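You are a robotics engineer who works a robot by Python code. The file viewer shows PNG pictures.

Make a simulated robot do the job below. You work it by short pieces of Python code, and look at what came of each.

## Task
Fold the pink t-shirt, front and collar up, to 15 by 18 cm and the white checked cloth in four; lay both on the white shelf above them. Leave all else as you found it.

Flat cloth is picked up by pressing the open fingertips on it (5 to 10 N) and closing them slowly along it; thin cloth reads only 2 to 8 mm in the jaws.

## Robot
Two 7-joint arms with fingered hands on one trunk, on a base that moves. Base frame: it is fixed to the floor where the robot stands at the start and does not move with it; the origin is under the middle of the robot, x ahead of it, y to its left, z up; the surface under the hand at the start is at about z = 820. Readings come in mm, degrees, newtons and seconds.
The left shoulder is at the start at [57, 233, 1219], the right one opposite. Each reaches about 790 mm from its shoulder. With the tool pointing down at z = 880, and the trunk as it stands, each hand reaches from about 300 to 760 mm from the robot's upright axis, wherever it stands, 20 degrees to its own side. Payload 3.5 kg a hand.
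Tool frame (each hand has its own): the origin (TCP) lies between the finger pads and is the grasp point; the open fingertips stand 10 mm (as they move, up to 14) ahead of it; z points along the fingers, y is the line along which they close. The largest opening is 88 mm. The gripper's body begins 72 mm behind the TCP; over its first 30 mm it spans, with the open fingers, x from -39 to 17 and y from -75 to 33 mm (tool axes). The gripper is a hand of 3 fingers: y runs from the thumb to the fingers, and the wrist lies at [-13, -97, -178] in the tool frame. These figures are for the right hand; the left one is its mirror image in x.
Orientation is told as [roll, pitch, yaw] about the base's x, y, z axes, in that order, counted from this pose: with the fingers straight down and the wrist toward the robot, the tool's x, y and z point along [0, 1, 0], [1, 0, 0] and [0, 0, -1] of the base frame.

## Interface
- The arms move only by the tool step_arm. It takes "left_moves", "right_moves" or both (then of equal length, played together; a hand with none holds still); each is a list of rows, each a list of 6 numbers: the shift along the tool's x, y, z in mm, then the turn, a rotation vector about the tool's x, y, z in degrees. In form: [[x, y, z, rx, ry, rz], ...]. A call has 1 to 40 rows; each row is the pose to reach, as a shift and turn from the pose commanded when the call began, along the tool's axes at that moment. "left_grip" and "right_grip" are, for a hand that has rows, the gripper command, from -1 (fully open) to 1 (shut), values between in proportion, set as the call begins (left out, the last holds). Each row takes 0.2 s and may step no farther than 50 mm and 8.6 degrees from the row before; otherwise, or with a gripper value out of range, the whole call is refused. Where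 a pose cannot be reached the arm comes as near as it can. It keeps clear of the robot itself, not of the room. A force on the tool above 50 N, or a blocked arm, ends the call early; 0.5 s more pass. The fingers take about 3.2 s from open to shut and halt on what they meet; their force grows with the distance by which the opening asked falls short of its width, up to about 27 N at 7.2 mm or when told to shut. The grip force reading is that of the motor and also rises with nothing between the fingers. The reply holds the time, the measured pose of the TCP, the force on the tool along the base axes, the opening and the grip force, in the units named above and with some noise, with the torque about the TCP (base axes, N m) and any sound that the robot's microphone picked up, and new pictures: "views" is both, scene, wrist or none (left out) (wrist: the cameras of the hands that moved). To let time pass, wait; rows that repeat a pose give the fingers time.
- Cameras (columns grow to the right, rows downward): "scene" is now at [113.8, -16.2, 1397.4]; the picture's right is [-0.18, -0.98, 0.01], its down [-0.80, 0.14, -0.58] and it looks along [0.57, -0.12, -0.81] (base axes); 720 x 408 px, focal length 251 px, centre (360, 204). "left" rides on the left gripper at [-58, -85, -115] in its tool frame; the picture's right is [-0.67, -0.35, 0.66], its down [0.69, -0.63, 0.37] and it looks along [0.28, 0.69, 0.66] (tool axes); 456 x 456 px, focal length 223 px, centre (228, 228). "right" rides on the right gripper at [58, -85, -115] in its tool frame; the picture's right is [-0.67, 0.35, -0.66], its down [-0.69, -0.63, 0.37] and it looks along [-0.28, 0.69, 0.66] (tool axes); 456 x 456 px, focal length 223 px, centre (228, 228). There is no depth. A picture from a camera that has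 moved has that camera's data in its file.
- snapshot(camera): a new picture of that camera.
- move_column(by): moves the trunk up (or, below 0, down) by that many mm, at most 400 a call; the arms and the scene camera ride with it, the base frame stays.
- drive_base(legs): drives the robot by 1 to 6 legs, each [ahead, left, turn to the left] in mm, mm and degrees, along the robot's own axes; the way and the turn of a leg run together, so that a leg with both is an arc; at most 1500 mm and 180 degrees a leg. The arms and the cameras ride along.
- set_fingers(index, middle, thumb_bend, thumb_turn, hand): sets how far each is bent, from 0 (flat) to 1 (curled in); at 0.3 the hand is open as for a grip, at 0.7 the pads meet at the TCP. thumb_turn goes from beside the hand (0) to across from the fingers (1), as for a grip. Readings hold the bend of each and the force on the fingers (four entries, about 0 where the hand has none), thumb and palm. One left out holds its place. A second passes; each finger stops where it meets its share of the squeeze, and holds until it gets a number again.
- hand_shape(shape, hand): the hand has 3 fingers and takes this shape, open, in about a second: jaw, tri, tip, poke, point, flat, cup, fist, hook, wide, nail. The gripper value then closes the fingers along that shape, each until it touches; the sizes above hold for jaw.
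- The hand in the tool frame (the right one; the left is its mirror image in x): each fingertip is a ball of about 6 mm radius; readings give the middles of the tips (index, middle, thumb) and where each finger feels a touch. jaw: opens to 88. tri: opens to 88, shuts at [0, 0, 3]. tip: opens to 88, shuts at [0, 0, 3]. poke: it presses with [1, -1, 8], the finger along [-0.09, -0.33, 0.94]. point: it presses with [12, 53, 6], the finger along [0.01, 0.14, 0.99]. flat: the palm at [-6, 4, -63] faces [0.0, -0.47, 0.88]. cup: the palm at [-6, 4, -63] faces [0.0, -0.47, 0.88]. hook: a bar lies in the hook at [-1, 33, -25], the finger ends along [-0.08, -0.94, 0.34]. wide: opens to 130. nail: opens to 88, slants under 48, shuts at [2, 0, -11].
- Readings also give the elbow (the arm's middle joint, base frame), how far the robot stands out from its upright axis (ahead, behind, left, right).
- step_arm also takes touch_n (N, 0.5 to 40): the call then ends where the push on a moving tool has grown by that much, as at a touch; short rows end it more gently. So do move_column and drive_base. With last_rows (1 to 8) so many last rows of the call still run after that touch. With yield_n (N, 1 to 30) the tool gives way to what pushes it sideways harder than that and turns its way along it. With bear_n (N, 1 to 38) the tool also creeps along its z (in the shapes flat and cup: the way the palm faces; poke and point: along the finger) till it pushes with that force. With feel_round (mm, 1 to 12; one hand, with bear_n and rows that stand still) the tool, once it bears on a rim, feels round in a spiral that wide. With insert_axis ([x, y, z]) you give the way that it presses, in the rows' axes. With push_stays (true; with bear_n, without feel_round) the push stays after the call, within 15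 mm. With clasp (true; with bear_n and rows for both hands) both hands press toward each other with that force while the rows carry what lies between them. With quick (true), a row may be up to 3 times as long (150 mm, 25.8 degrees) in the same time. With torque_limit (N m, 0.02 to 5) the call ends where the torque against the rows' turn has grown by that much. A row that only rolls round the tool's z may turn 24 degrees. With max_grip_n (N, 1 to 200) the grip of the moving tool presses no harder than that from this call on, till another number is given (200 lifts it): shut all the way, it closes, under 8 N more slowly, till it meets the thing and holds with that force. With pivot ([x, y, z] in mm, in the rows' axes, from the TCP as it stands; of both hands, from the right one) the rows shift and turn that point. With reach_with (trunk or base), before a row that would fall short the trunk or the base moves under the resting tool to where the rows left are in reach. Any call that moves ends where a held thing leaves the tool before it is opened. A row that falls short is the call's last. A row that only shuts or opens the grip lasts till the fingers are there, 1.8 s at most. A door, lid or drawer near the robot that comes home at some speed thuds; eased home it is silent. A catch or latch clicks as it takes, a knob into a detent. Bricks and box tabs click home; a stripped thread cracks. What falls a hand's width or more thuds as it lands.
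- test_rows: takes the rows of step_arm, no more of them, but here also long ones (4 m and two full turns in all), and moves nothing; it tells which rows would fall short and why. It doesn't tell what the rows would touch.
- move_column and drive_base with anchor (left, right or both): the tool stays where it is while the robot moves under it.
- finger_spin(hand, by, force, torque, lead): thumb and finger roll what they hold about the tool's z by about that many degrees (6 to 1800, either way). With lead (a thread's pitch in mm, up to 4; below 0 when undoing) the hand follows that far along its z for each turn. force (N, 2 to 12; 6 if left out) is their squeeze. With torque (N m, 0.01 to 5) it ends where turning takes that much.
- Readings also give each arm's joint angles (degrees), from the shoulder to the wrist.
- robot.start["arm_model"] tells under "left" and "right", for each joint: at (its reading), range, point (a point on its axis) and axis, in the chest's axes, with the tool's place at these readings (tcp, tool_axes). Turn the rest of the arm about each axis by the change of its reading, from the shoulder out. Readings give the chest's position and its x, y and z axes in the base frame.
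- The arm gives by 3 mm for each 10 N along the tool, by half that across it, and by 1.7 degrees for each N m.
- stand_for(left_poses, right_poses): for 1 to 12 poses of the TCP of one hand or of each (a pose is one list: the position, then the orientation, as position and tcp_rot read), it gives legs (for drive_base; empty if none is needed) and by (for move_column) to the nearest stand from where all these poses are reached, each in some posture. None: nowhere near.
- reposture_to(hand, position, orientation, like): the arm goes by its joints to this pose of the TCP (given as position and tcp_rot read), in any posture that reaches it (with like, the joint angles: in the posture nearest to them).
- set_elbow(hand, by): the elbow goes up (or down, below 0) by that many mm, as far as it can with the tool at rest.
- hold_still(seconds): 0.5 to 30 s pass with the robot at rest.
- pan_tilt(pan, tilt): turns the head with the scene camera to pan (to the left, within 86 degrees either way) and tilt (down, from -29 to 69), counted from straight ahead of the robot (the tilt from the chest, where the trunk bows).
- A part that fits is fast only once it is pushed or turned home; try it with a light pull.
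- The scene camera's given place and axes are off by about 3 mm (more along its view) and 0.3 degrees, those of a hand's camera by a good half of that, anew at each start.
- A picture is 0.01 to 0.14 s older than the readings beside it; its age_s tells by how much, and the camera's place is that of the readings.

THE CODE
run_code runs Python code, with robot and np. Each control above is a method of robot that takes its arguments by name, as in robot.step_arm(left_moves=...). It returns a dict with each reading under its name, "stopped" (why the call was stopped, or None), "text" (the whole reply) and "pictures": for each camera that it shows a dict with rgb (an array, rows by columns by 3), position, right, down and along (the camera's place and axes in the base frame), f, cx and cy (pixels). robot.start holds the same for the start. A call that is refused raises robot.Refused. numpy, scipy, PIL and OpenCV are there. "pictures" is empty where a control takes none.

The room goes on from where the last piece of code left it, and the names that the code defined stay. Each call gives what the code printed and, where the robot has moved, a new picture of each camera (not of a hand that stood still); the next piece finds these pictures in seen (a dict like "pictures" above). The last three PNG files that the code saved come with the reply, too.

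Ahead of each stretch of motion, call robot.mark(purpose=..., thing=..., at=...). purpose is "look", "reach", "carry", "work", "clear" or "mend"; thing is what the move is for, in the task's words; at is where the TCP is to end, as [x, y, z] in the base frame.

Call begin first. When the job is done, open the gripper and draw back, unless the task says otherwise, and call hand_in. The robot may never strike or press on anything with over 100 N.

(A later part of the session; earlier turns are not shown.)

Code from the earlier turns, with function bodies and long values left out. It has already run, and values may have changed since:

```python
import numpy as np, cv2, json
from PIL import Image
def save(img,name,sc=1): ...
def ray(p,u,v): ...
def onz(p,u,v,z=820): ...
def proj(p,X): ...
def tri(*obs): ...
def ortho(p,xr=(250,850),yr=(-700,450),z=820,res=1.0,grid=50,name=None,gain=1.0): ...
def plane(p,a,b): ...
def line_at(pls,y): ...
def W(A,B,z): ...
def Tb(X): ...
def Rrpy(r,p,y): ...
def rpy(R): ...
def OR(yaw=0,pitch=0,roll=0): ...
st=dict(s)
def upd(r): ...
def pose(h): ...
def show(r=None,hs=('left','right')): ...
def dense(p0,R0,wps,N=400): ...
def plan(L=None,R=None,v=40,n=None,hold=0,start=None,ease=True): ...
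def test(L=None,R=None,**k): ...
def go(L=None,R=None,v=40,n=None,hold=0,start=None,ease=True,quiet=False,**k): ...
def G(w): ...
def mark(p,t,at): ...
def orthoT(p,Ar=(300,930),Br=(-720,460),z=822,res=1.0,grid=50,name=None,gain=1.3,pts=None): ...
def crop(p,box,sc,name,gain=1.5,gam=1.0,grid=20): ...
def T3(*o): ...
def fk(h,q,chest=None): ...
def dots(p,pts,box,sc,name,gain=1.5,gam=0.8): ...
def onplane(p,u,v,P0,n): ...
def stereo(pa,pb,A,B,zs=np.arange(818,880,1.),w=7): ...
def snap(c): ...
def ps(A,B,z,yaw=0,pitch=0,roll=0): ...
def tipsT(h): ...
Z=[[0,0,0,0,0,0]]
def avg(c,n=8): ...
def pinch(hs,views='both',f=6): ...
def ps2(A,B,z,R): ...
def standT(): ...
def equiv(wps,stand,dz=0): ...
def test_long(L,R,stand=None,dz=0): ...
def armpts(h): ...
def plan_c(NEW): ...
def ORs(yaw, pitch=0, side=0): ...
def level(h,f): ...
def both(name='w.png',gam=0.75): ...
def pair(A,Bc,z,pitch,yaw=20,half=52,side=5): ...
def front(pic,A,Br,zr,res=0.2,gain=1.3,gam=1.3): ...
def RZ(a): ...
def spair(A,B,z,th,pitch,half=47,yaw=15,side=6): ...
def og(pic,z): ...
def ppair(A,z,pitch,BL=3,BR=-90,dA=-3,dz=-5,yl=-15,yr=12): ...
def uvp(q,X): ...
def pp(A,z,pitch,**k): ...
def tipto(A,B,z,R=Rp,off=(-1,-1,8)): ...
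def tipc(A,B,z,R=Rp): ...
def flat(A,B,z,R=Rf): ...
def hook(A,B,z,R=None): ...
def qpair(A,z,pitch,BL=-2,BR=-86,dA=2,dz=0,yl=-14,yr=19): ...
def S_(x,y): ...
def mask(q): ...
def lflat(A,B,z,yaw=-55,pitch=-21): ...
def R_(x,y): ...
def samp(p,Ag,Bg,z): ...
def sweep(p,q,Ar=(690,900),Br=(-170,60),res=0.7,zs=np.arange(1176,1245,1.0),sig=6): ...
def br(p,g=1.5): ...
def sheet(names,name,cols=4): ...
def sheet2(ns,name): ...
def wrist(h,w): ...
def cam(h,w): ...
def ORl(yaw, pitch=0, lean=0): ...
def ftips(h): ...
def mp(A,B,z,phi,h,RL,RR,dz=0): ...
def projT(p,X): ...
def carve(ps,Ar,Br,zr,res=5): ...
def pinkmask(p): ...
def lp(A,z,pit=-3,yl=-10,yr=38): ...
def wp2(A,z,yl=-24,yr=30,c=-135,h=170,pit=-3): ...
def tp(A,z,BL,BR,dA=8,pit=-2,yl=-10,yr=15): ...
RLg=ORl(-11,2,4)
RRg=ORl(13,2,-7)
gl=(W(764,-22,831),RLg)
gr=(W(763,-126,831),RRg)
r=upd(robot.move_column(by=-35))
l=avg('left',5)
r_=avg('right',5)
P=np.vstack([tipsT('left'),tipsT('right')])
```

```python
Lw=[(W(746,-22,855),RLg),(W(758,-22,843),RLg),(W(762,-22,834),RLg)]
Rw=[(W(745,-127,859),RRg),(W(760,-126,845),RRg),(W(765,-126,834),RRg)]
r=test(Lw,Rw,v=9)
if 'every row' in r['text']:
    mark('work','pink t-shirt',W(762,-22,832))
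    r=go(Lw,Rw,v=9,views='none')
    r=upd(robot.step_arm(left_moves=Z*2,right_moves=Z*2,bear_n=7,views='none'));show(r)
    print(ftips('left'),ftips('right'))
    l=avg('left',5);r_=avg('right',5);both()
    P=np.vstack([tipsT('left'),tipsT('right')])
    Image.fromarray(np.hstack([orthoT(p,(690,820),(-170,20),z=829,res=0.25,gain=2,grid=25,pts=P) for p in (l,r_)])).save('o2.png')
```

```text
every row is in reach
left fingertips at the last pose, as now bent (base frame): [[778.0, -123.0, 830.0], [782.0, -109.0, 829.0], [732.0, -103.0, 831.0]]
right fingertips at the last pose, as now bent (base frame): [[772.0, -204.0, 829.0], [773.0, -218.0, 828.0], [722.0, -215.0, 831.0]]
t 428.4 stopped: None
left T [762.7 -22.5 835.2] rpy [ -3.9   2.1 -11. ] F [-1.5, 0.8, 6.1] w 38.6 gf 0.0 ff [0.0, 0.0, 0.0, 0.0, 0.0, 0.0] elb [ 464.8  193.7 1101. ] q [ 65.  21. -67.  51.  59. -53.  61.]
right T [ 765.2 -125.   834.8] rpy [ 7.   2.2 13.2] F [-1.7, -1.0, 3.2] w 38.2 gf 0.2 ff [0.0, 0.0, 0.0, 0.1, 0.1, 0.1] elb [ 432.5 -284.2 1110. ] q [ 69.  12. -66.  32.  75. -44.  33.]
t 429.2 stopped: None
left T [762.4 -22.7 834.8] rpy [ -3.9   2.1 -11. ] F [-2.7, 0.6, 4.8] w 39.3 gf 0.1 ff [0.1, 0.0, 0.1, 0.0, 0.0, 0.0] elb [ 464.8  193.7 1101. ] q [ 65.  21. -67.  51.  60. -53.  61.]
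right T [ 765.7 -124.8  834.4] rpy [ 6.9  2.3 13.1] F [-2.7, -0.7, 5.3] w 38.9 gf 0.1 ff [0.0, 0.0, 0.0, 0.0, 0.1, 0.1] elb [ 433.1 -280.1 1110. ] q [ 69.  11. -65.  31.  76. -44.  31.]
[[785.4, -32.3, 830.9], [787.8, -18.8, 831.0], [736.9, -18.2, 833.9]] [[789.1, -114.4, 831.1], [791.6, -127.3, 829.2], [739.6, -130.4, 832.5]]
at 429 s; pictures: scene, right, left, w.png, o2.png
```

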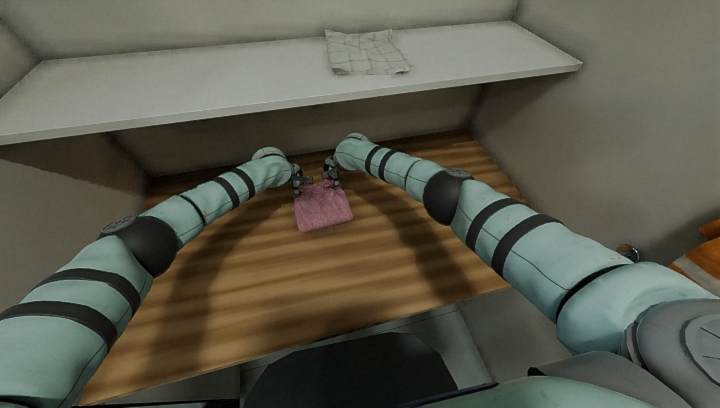

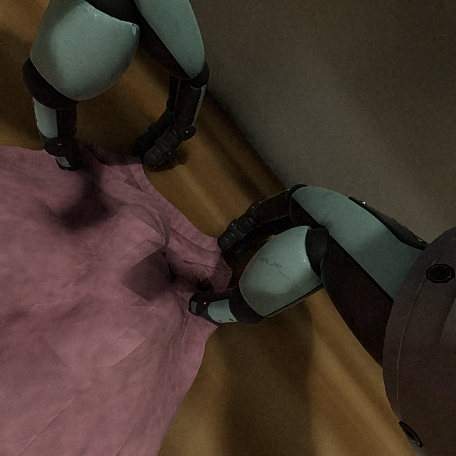

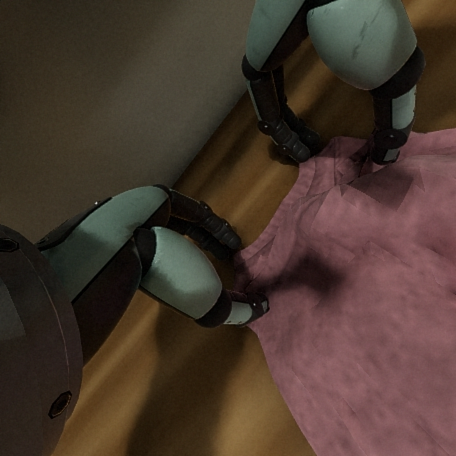

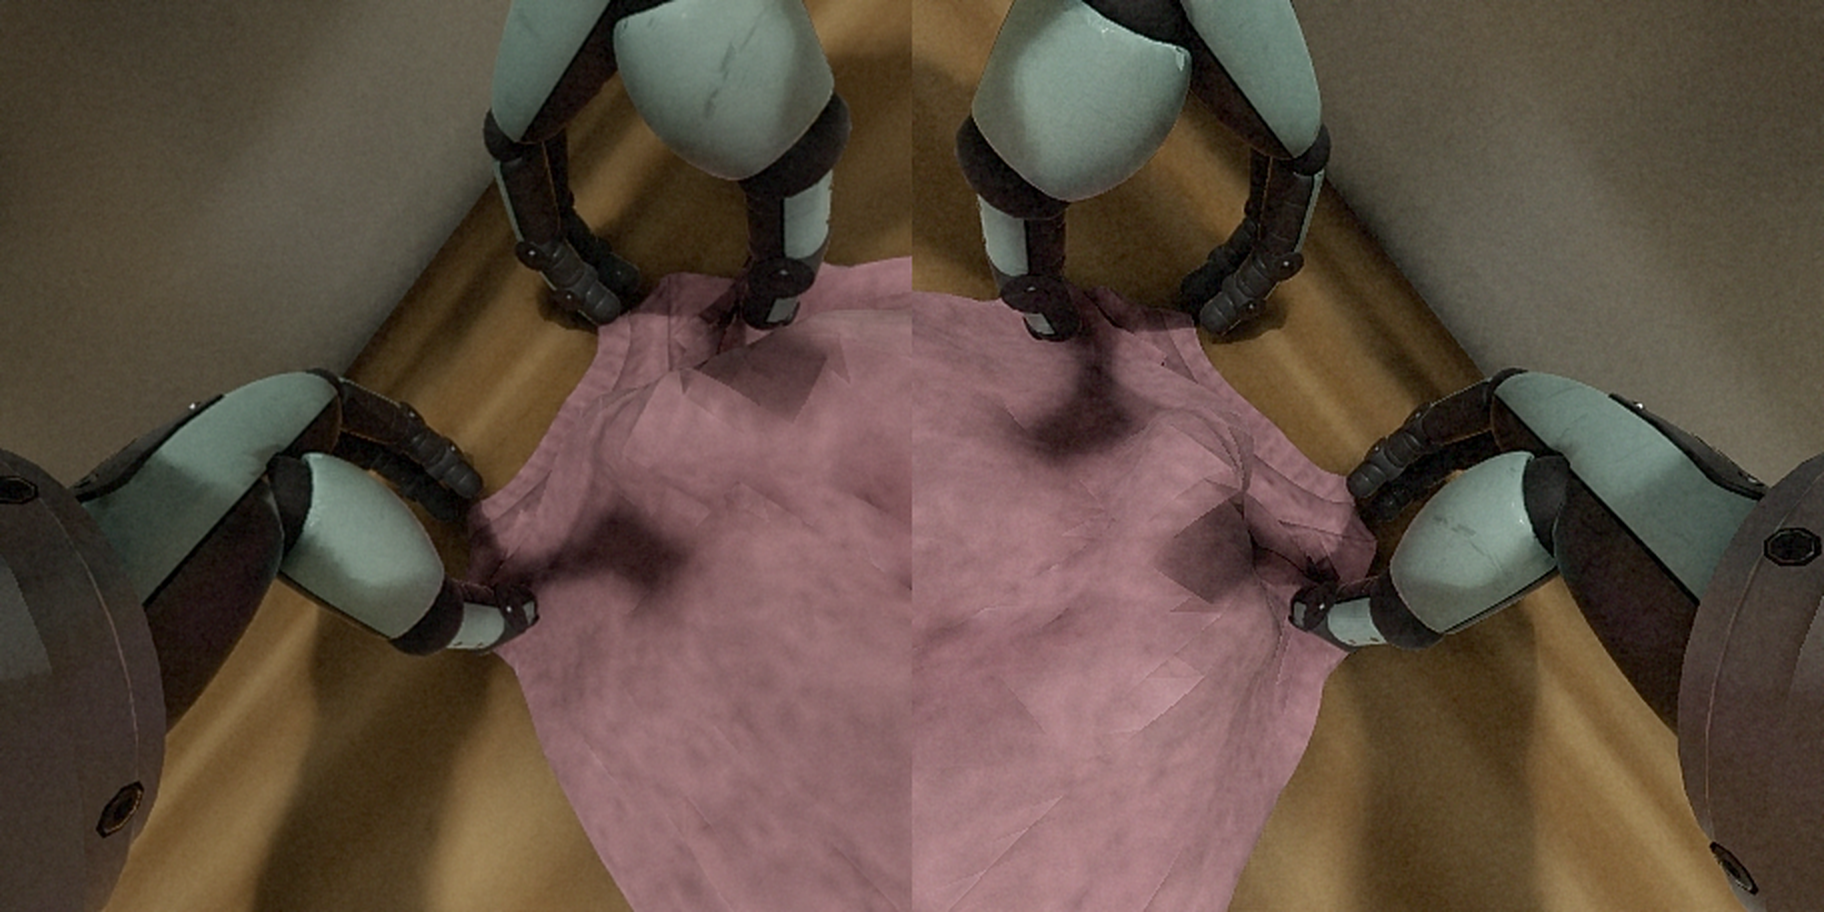

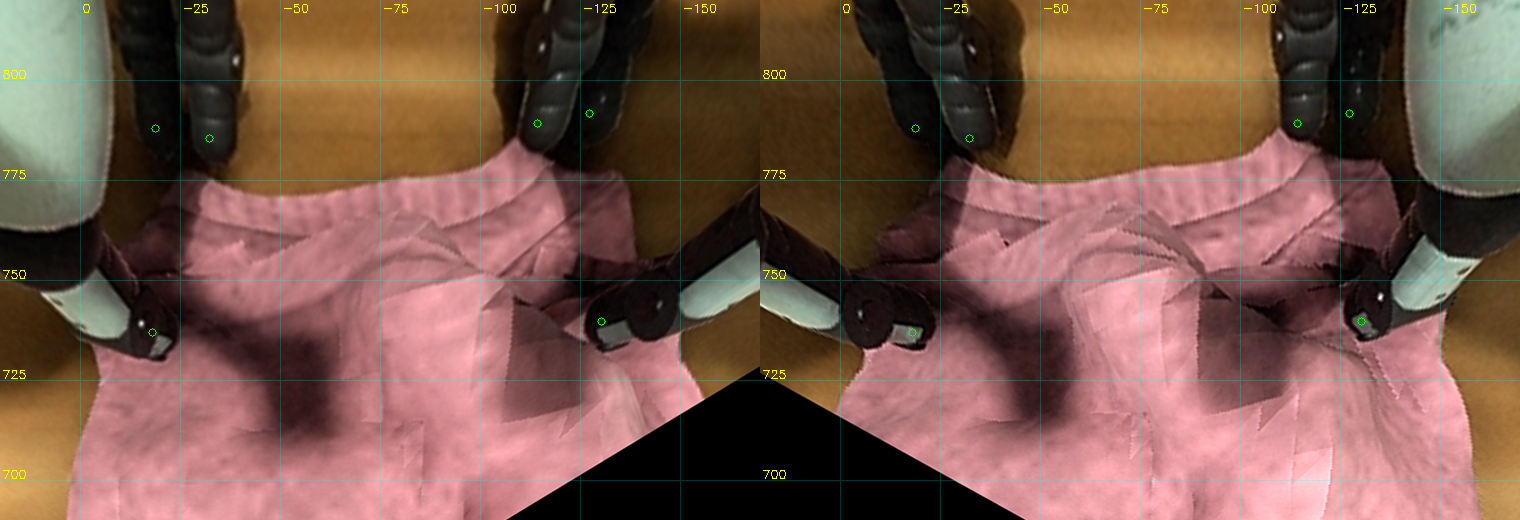

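```python
r=upd(robot.step_arm(left_moves=Z*2,right_moves=Z*2,bear_n=7,left_grip=1,right_grip=1,max_grip_n=20,views='none'));show(r)
for h in('left','right'): print(h,st[h+'_fingertips'],ftips(h))
l,r_=both('w0.png')
def cp(A,z,pit,BL=-22,BR=-125,dA=3,yl=-11,yr=13): return (W(A,BL,z),ORl(yl,pit,4)),(W(A+dA,BR,z),ORl(yr,pit,-6))
mark('carry','pink t-shirt',W(745,19,1196))
w=[cp(758,860,1),cp(745,892,0)]
r=go([x[0] for x in w],[x[1] for x in w],v=13,views='none')
for h in('left','right'): print(h,st[h+'_fingertips'])
l,r_=both()
```

```text
t 432.8 stopped: None
left T [762.7 -22.2 835.2] rpy [ -3.9   2.  -11. ] F [-3.6, 2.2, 7.3] w 0.0 gf 19.5 ff [0.0, 0.0, 0.0, 0.0, 0.0, 0.0] elb [ 464.8  193.7 1101. ] q [ 65.  21. -67.  51.  59. -53.  61.]
right T [ 765.4 -125.   833.7] rpy [ 6.9  2.2 13.2] F [-0.5, -1.1, 6.5] w 0.0 gf 19.6 ff [0.1, 0.0, 0.0, 0.0, 0.0, 0.0] elb [ 433.2 -281.1 1109. ] q [ 69.  11. -65.  31.  75. -44.  31.]
left [[-4.9, -1.5, 2.4], [8.5, -1.8, 3.3], [-0.5, -11.4, 1.5]] [[760.2, -26.8, 833.2], [762.4, -13.7, 831.4], [751.4, -20.6, 834.1]]
right [[5.1, -3.4, 2.4], [-8.4, -1.9, 3.2], [0.6, -14.4, 2.3]] [[760.8, -120.5, 832.1], [765.2, -133.2, 829.6], [751.1, -127.4, 832.0]]
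t 435.2 stopped: None
left T [745.2 -21.8 889.2] rpy [ -4.3   0.1 -11. ] F [-0.6, 1.1, 1.0] w 0.0 gf 20.2 ff [0.0, 0.0, 0.1, 0.0, 0.0, 0.1] elb [ 465.8  237.1 1116. ] q [ 64.  30. -64.  70.  58. -64.  73.]
right T [ 748.8 -124.9  887.9] rpy [ 5.9 -0.2 13.1] F [-1.1, -0.3, -1.3] w 0.0 gf 20.1 ff [0.0, 0.0, 0.0, 0.0, 0.1, 0.0] elb [ 432.8 -347.6 1123. ] q [ 68.  24. -67.  59.  66. -54.  55.]
left [[-4.7, -0.4, 3.3], [9.4, -5.1, 1.6], [0.1, -7.3, 1.6]]
right [[4.8, -2.5, 2.0], [-8.7, -2.8, 2.8], [-0.3, -14.0, 2.4]]
at 435 s; pictures: scene, right, left, w0.png, w.png
```

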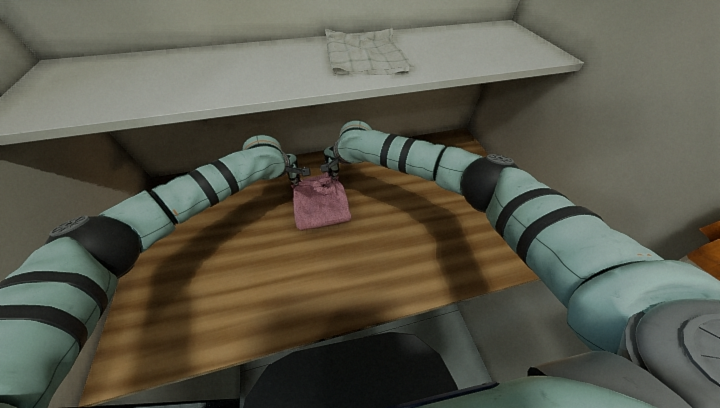

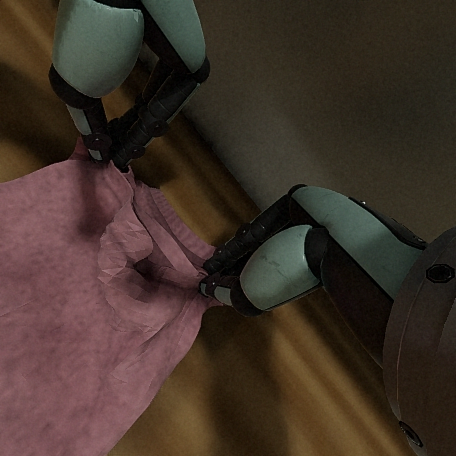

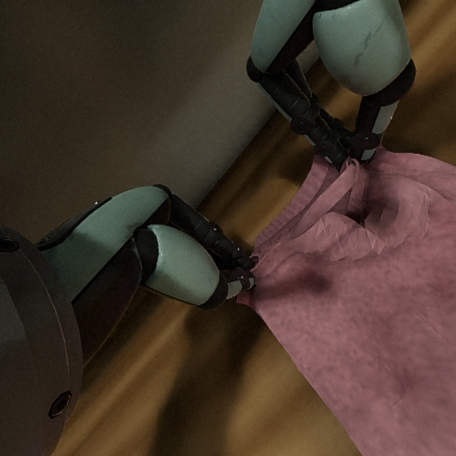

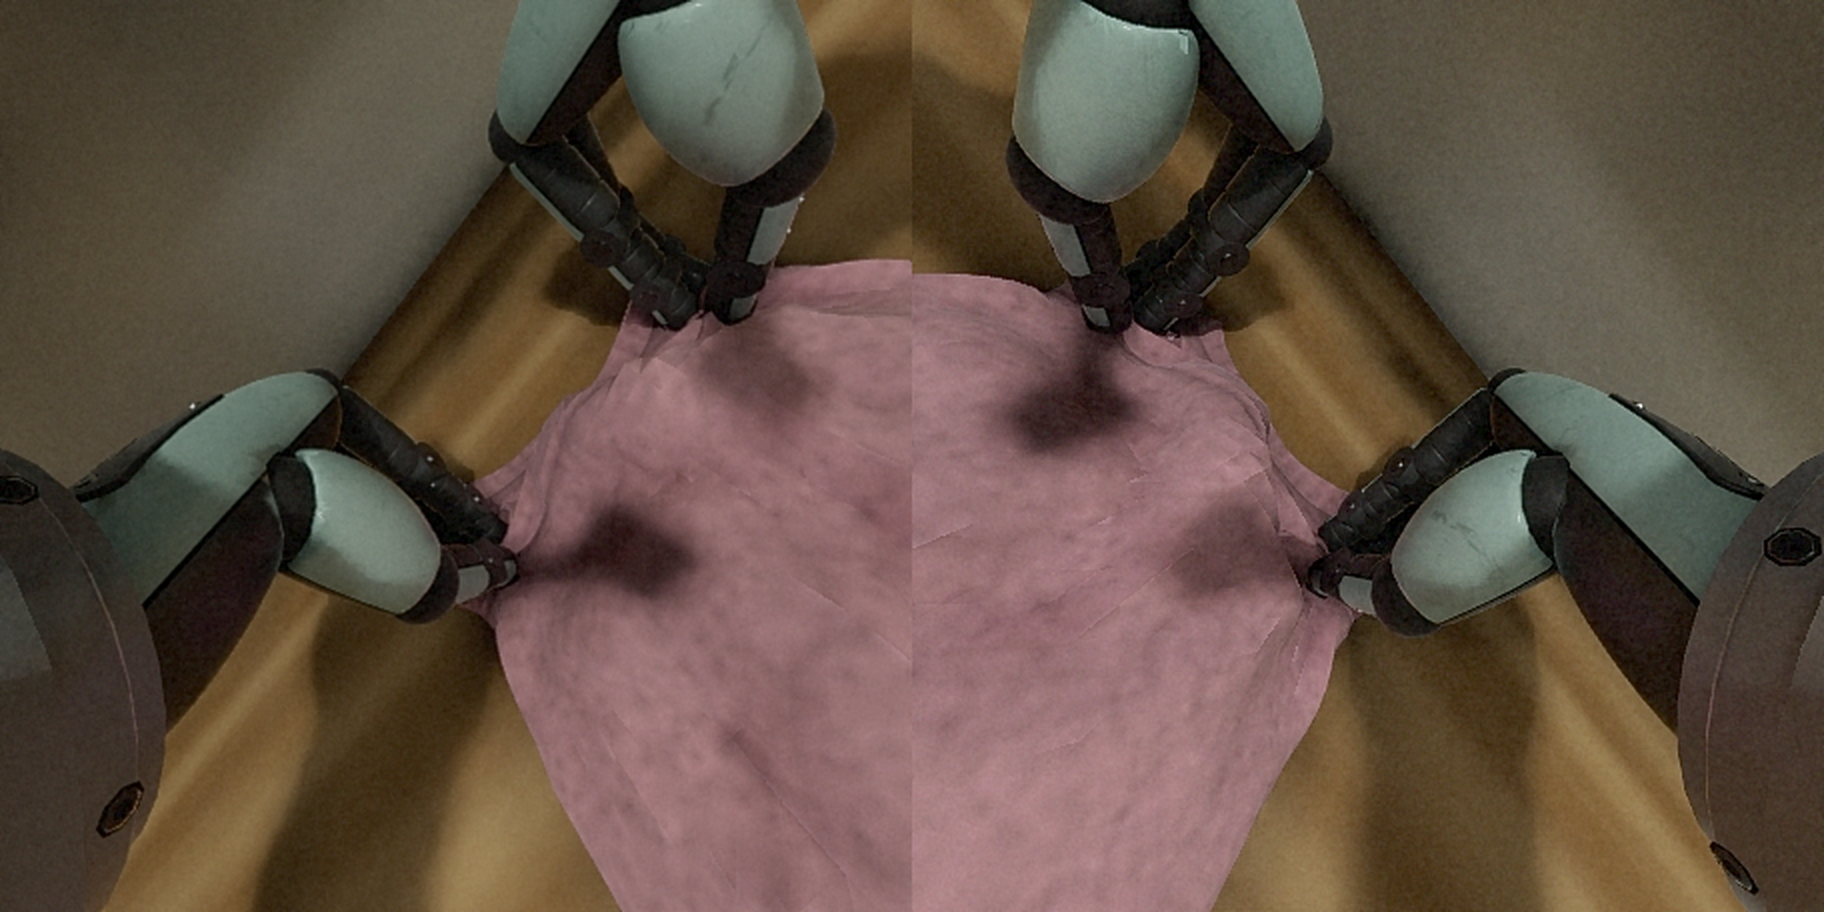

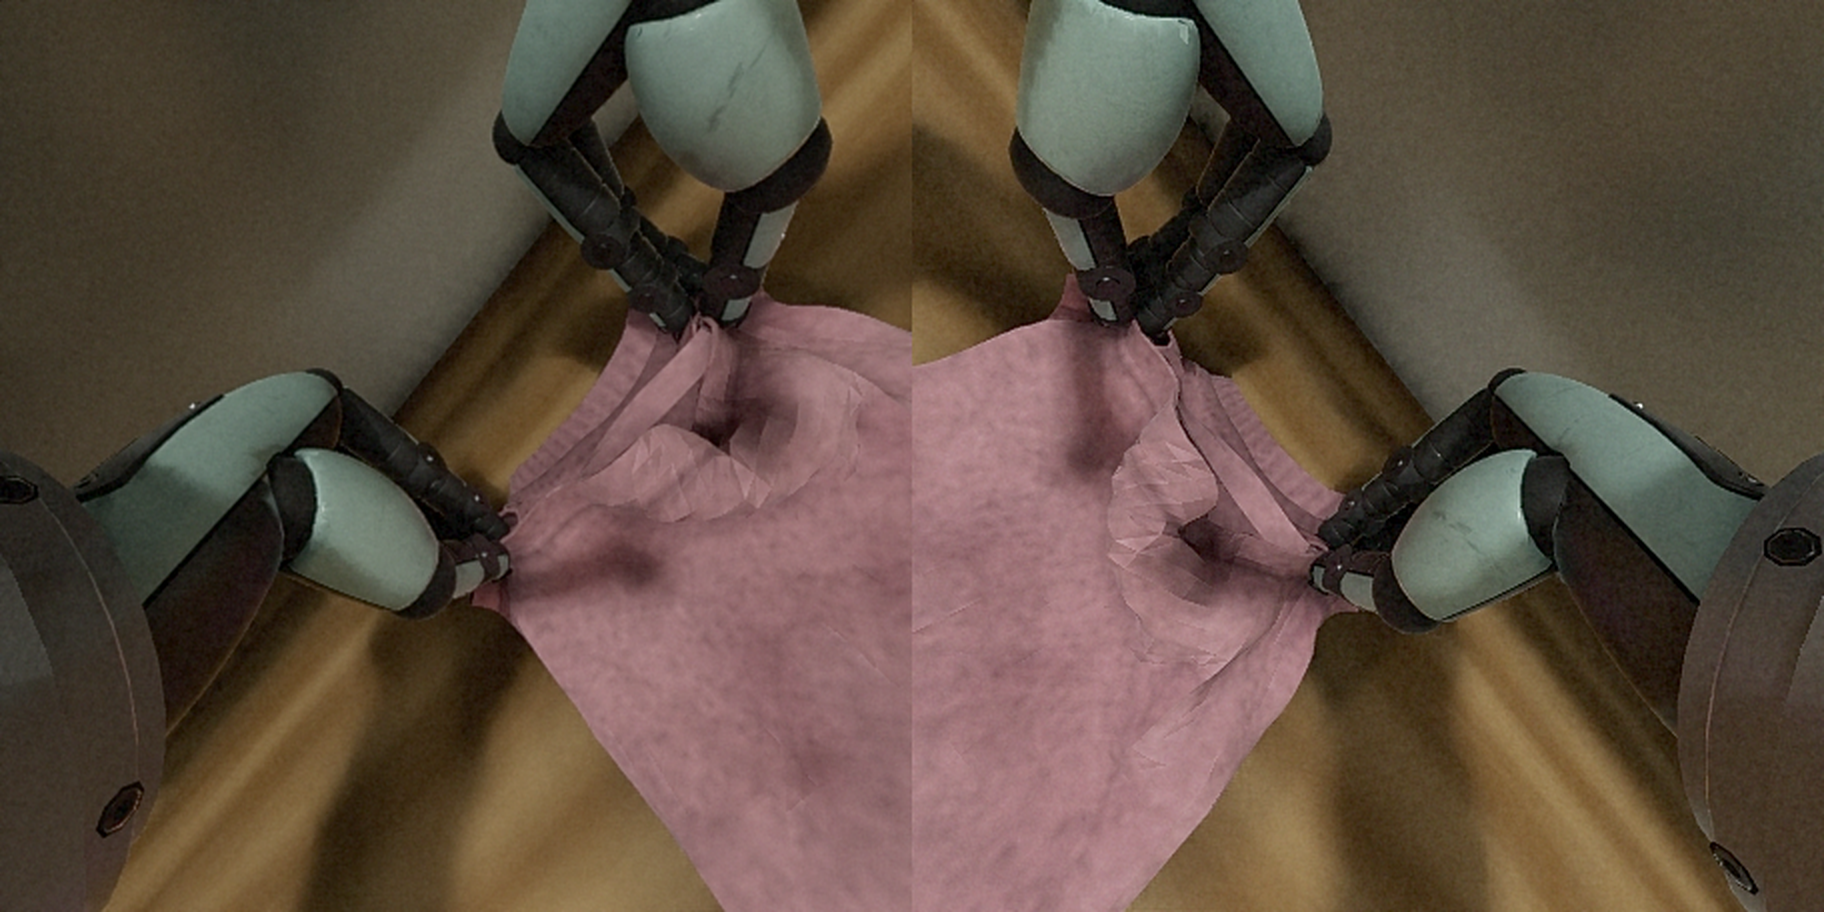

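```python
import inspect
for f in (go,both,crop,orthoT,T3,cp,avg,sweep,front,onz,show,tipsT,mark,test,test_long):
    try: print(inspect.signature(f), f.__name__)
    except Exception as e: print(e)
show()
l=avg('left',4); r_=avg('right',4); s=avg('scene',4)
from PIL import Image
im=np.hstack([l['rgb'],r_['rgb']]).astype(np.uint8)
Image.fromarray(im).resize((1824,912),Image.LANCZOS).save('hands.png')
crop(s,(200,60,560,330),4,'sc.png')
```

```text
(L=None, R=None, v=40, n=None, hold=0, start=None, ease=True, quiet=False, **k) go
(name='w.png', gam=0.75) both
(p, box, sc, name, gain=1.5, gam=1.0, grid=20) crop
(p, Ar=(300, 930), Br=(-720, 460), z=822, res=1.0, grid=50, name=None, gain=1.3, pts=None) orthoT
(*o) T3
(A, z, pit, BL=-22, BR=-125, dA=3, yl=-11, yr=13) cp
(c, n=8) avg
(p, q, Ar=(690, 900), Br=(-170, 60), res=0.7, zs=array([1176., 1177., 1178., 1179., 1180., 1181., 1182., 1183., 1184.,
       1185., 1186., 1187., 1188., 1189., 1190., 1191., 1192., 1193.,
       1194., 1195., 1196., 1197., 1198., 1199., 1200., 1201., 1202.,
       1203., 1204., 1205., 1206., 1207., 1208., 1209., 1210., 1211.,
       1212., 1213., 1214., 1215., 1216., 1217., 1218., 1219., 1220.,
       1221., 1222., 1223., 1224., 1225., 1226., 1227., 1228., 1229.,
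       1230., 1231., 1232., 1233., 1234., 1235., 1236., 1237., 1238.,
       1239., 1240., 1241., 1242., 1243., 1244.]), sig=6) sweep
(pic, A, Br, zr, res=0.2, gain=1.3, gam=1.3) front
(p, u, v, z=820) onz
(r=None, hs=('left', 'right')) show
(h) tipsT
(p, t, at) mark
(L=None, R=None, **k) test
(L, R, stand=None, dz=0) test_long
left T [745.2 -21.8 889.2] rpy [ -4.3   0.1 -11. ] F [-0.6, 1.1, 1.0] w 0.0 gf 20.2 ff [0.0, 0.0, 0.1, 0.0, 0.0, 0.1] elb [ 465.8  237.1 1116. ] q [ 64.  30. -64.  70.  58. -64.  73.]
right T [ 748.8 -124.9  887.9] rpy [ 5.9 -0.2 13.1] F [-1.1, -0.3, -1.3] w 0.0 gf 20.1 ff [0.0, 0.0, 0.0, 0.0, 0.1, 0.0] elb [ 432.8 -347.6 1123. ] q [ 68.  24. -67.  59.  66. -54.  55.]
at 435 s; pictures: hands.png, sc.png
```

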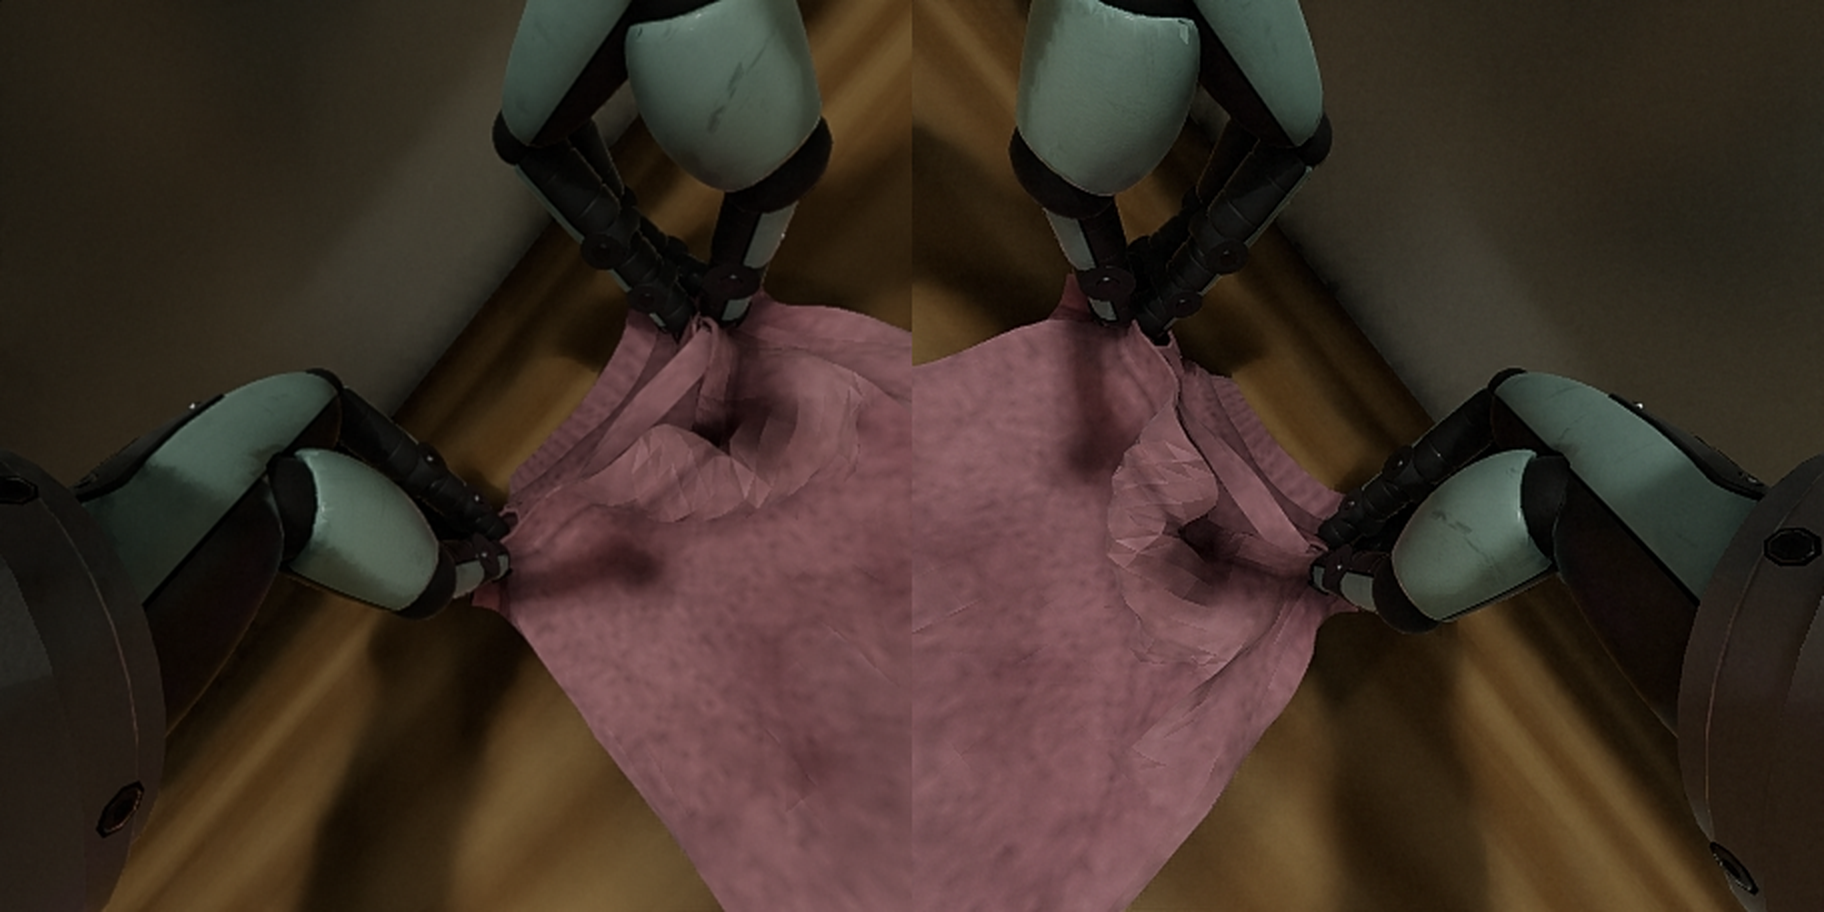

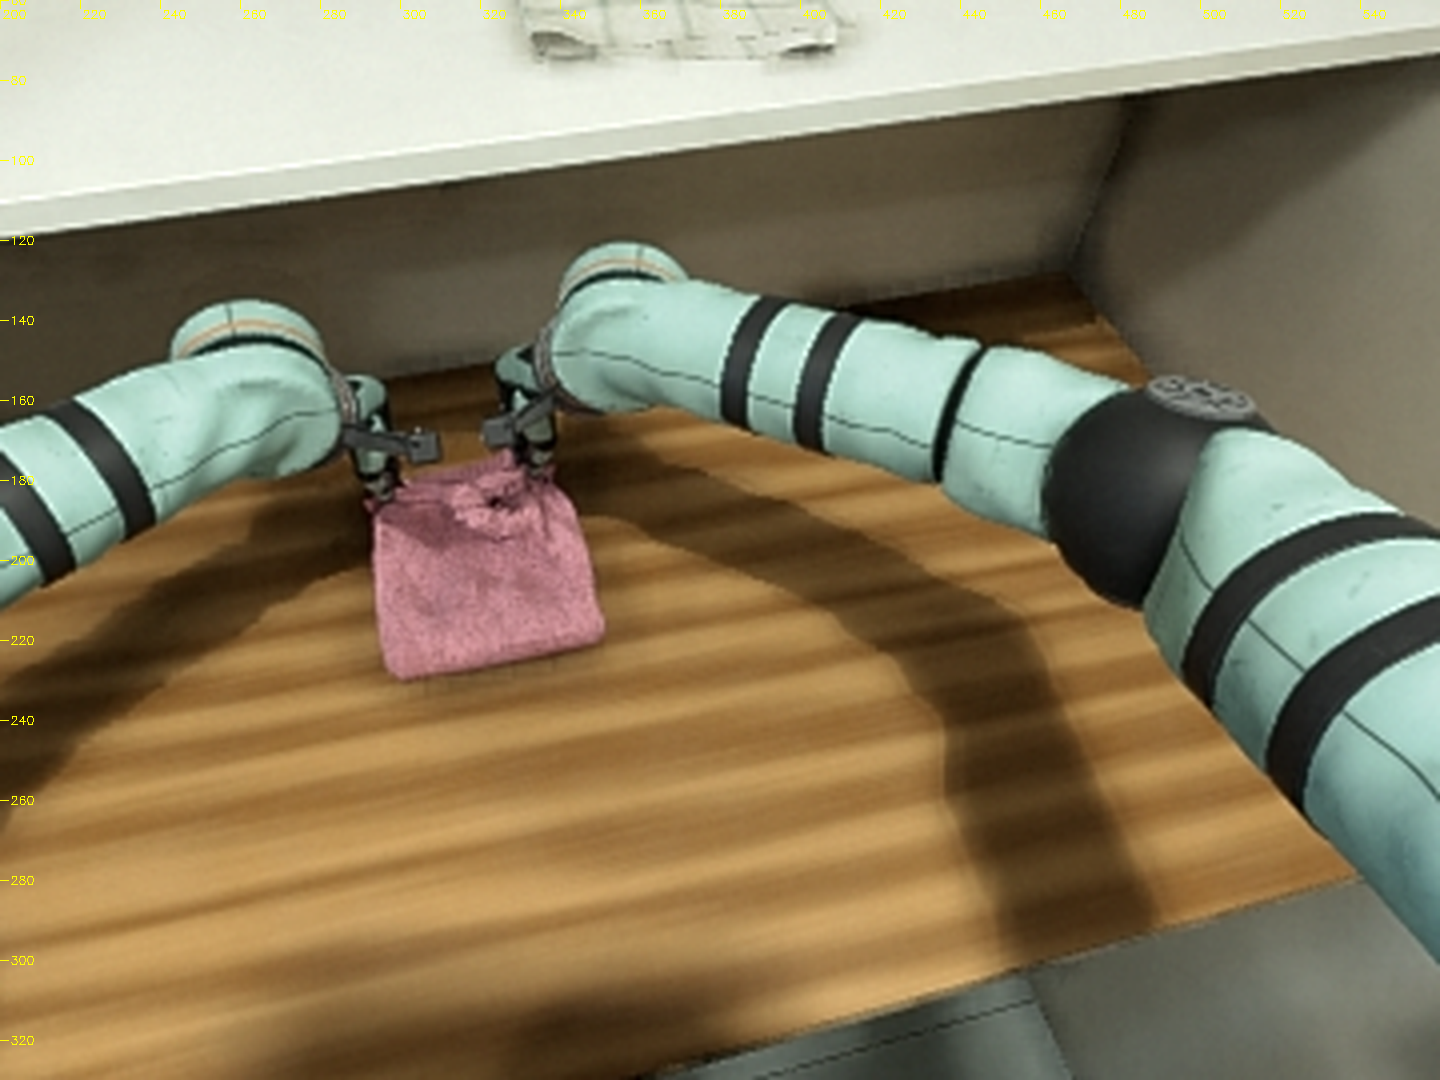

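```python
crop(l,(220,120,420,320),6,'a.png',gain=2.0,gam=0.8)
crop(r_,(40,120,240,320),6,'b.png',gain=2.0,gam=0.8)
crop(s,(280,160,360,235),14,'sc.png',gain=1.0)
```

```text
at 435 s; pictures: a.png, b.png, sc.png
```

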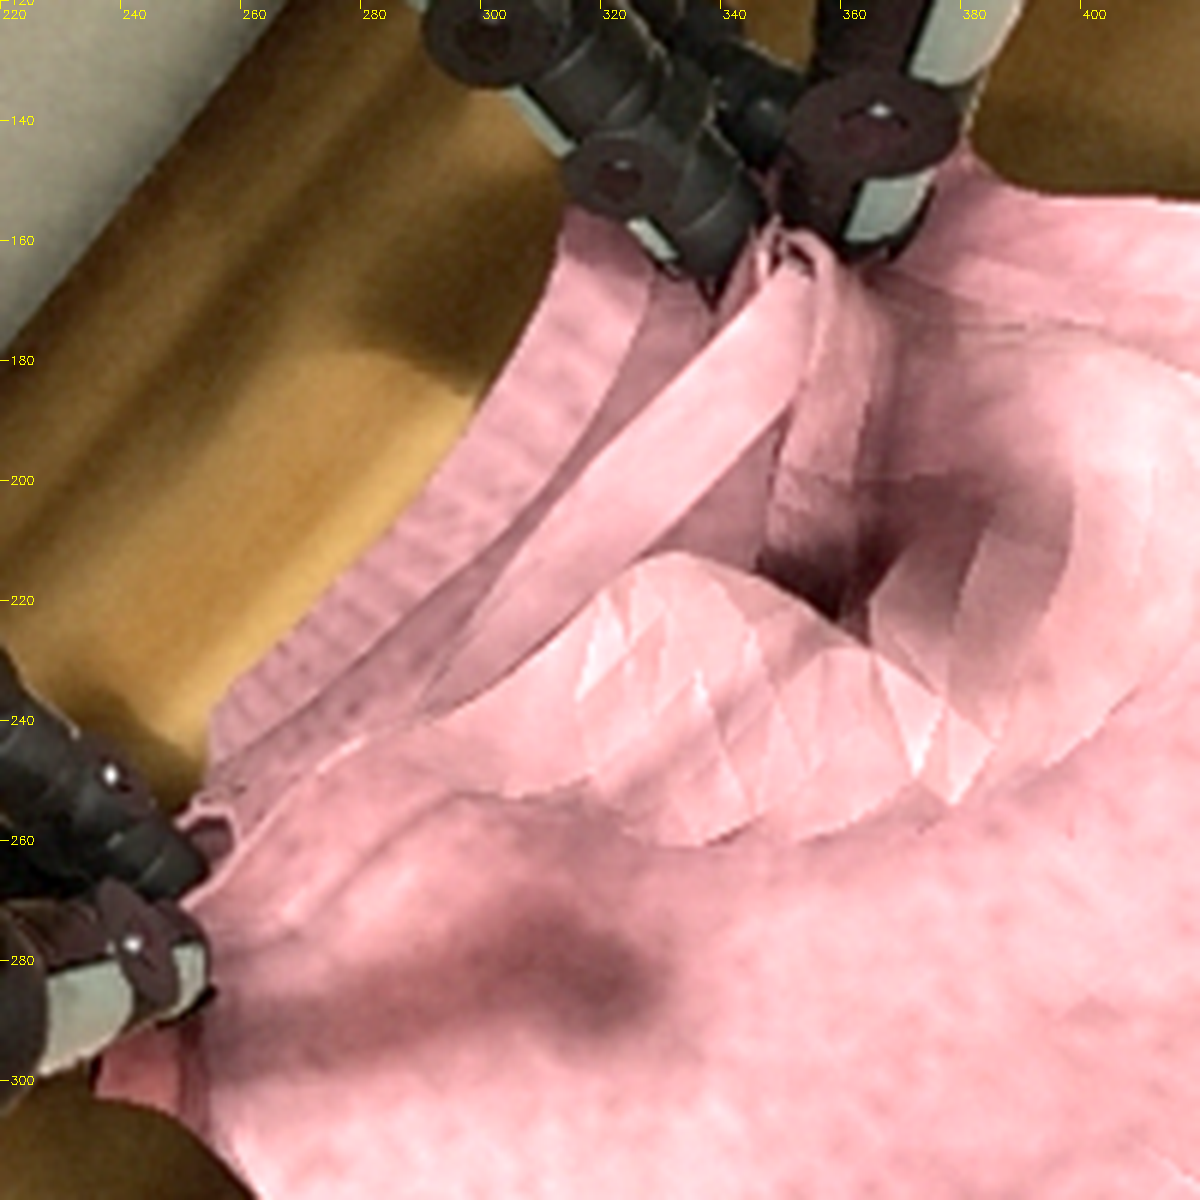

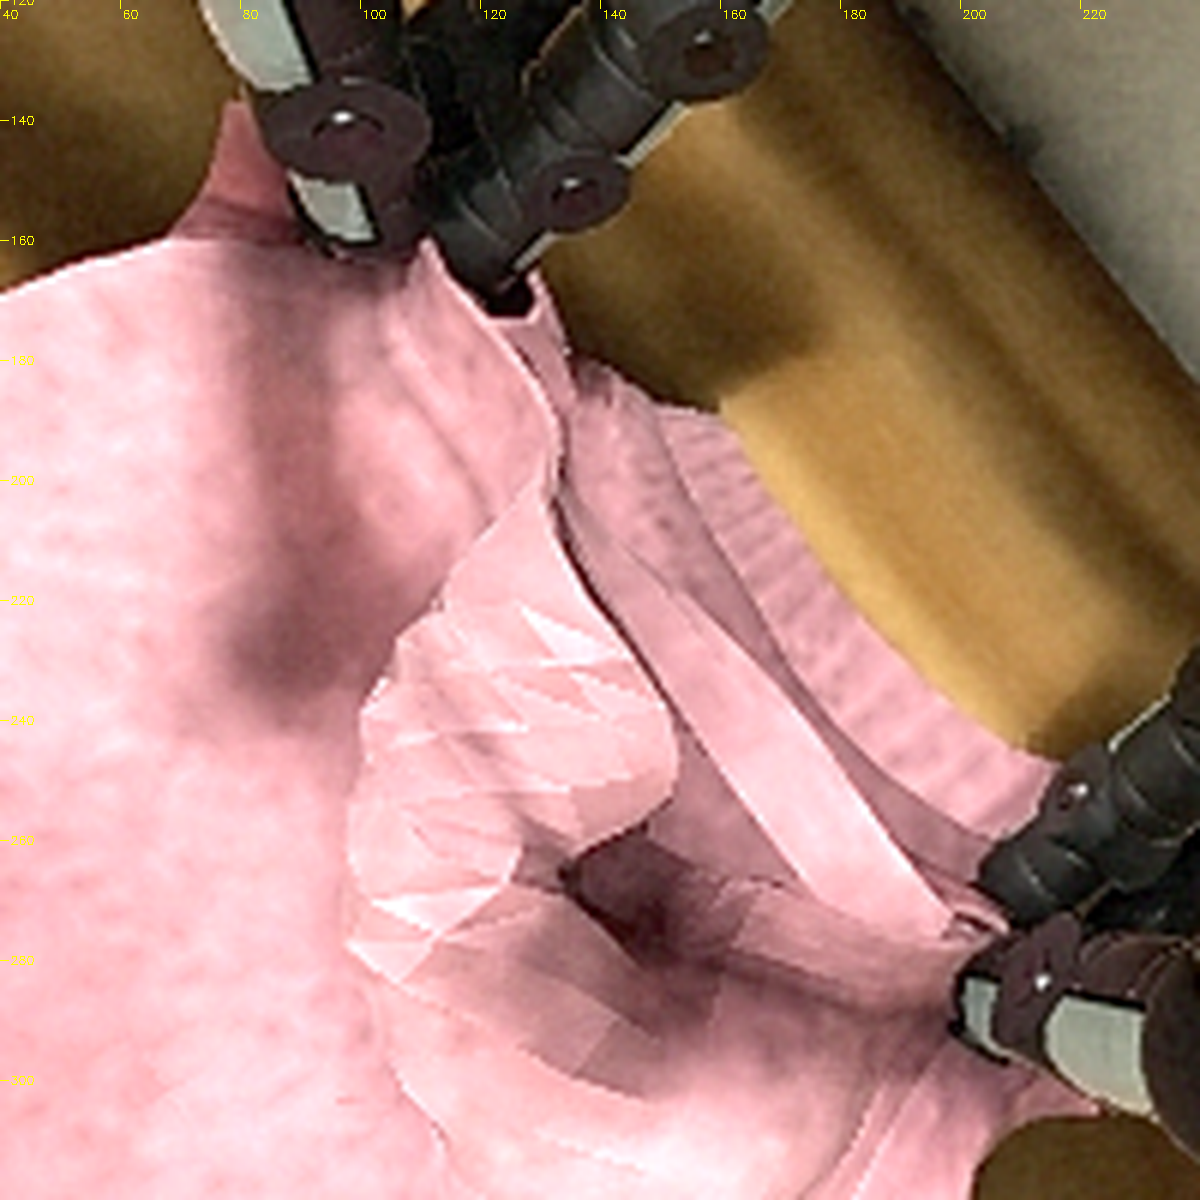

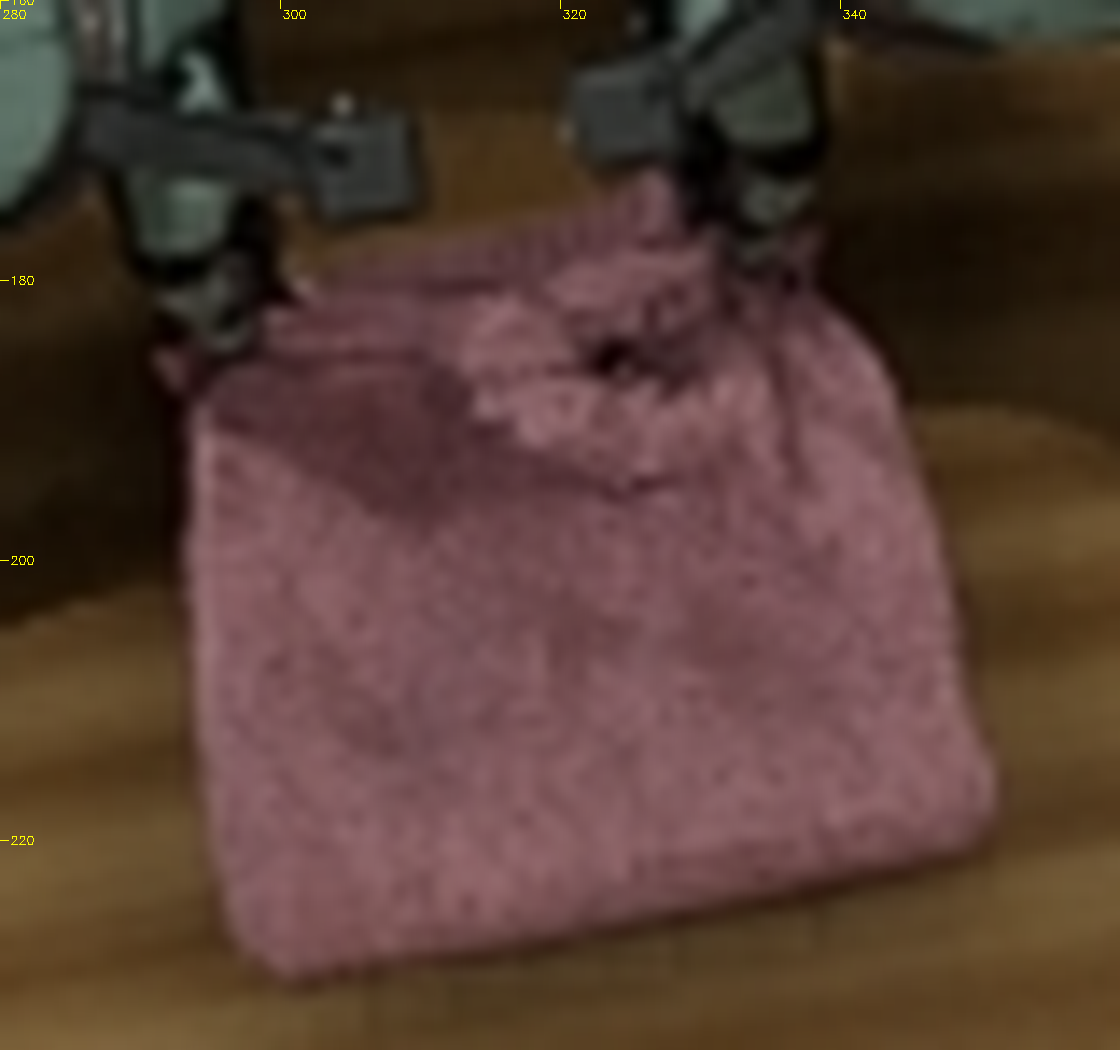

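```python
print(T3((l,256,236),(r_,160,189)))
print(T3((l,255,252),(r_,148,186)))
print(T3((l,313,155),(r_,216,247)))
print(T3((l,236,302),(r_,79,137)))
print(T3((l,380,143),(r_,224,304)))
print(T3((l,346,213),(r_,147,257)))
print(T3((l,333,212),(r_,153,248)))
print(tipsT('left'),tipsT('right'))
import inspect
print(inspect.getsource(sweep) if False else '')
out=sweep(l,r_,(590,800),(-180,20),zs=np.arange(818,900,1.0))
print(type(out))
```

```text
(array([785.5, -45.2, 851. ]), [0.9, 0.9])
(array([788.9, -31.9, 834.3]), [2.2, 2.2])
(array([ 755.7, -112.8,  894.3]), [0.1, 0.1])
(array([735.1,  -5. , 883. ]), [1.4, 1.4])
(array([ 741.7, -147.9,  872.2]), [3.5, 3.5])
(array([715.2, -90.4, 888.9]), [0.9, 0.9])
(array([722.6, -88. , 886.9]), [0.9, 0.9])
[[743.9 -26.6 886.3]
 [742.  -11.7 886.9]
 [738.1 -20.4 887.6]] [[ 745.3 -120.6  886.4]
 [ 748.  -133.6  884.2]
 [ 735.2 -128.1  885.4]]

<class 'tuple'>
at 435 s; pictures: none, as the robot has not moved
```

```python
for pit in (2,5,8,11):
    L=[(W(757,-22,860),ORl(-11,pit/2,4)),(W(764,-22,834),ORl(-11,pit,4))]
    R=[cp(757,860,1)[1],cp(762,836,2)[1]]
    t=test(L,R,v=40); print(pit,t['text'][:260])
print(cp(762,834,2))
print(G(38),G(50))
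```

```text
every row is in reach
left fingertips at the last pose, as now bent (base frame): [[755.0, -115.0, 831.0], [755.0, -100.0, 832.0], [749.0, -108.0, 832.0]]
right fingertips at the last pose, as now bent (base frame): [[743.0, -207.0, 835.0], [744.0, -221.0, 832.0], [732.0, -213.0, 835.0]]
2 every row is in reach
left fingertips at the last pose, as now bent (base frame): [[755.0, -115.0, 831.0], [755.0, -100.0, 832.0], [749.0, -108.0, 832.0]]
right fingertips at the last pose, as now bent (base frame): [[743.0, -207.0, 835.0], [744.0, -221.0, 832
every row is in reach
left fingertips at the last pose, as now bent (base frame): [[755.0, -115.0, 831.0], [755.0, -100.0, 833.0], [749.0, -108.0, 833.0]]
right fingertips at the last pose, as now bent (base frame): [[743.0, -207.0, 835.0], [744.0, -221.0, 832.0], [732.0, -213.0, 835.0]]
5 every row is in reach
left fingertips at the last pose, as now bent (base frame): [[755.0, -115.0, 831.0], [755.0, -100.0, 833.0], [749.0, -108.0, 833.0]]
right fingertips at the last pose, as now bent (base frame): [[743.0, -207.0, 835.0], [744.0, -221.0, 832
every row is in reach
left fingertips at the last pose, as now bent (base frame): [[755.0, -115.0, 831.0], [755.0, -100.0, 833.0], [749.0, -108.0, 833.0]]
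right fingertips at the last pose, as now bent (base frame): [[743.0, -207.0, 835.0], [744.0, -221.0, 832.0], [732.0, -213.0, 835.0]]
8 every row is in reach
left fingertips at the last pose, as now bent (base frame): [[755.0, -115.0, 831.0], [755.0, -100.0, 833.0], [749.0, -108.0, 833.0]]
right fingertips at the last pose, as now bent (base frame): [[743.0, -207.0, 835.0], [744.0, -221.0, 832
every row is in reach
left fingertips at the last pose, as now bent (base frame): [[755.0, -115.0, 831.0], [755.0, -100.0, 833.0], [749.0, -108.0, 833.0]]
right fingertips at the last pose, as now bent (base frame): [[743.0, -207.0, 835.0], [744.0, -221.0, 832.0], [732.0, -213.0, 835.0]]
11 every row is in reach
left fingertips at the last pose, as now bent (base frame): [[755.0, -115.0, 831.0], [755.0, -100.0, 833.0], [749.0, -108.0, 833.0]]
right fingertips at the last pose, as now bent (base frame): [[743.0, -207.0, 835.0], [744.0, -221.0, 832
((array([ 754.4, -109.4,  834. ]), array([[ 0.3,  1. , -0.1],
       [ 1. , -0.3, -0.1],
       [-0.1, -0. , -1. ]])), (array([ 745.6, -212.1,  834. ]), array([[-0.1,  1. , -0. ],
       [ 1. ,  0.1,  0.1],
       [ 0.1, -0. , -1. ]])))
0.13636363636363635 -0.13636363636363646
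at 435 s; pictures: scene
```

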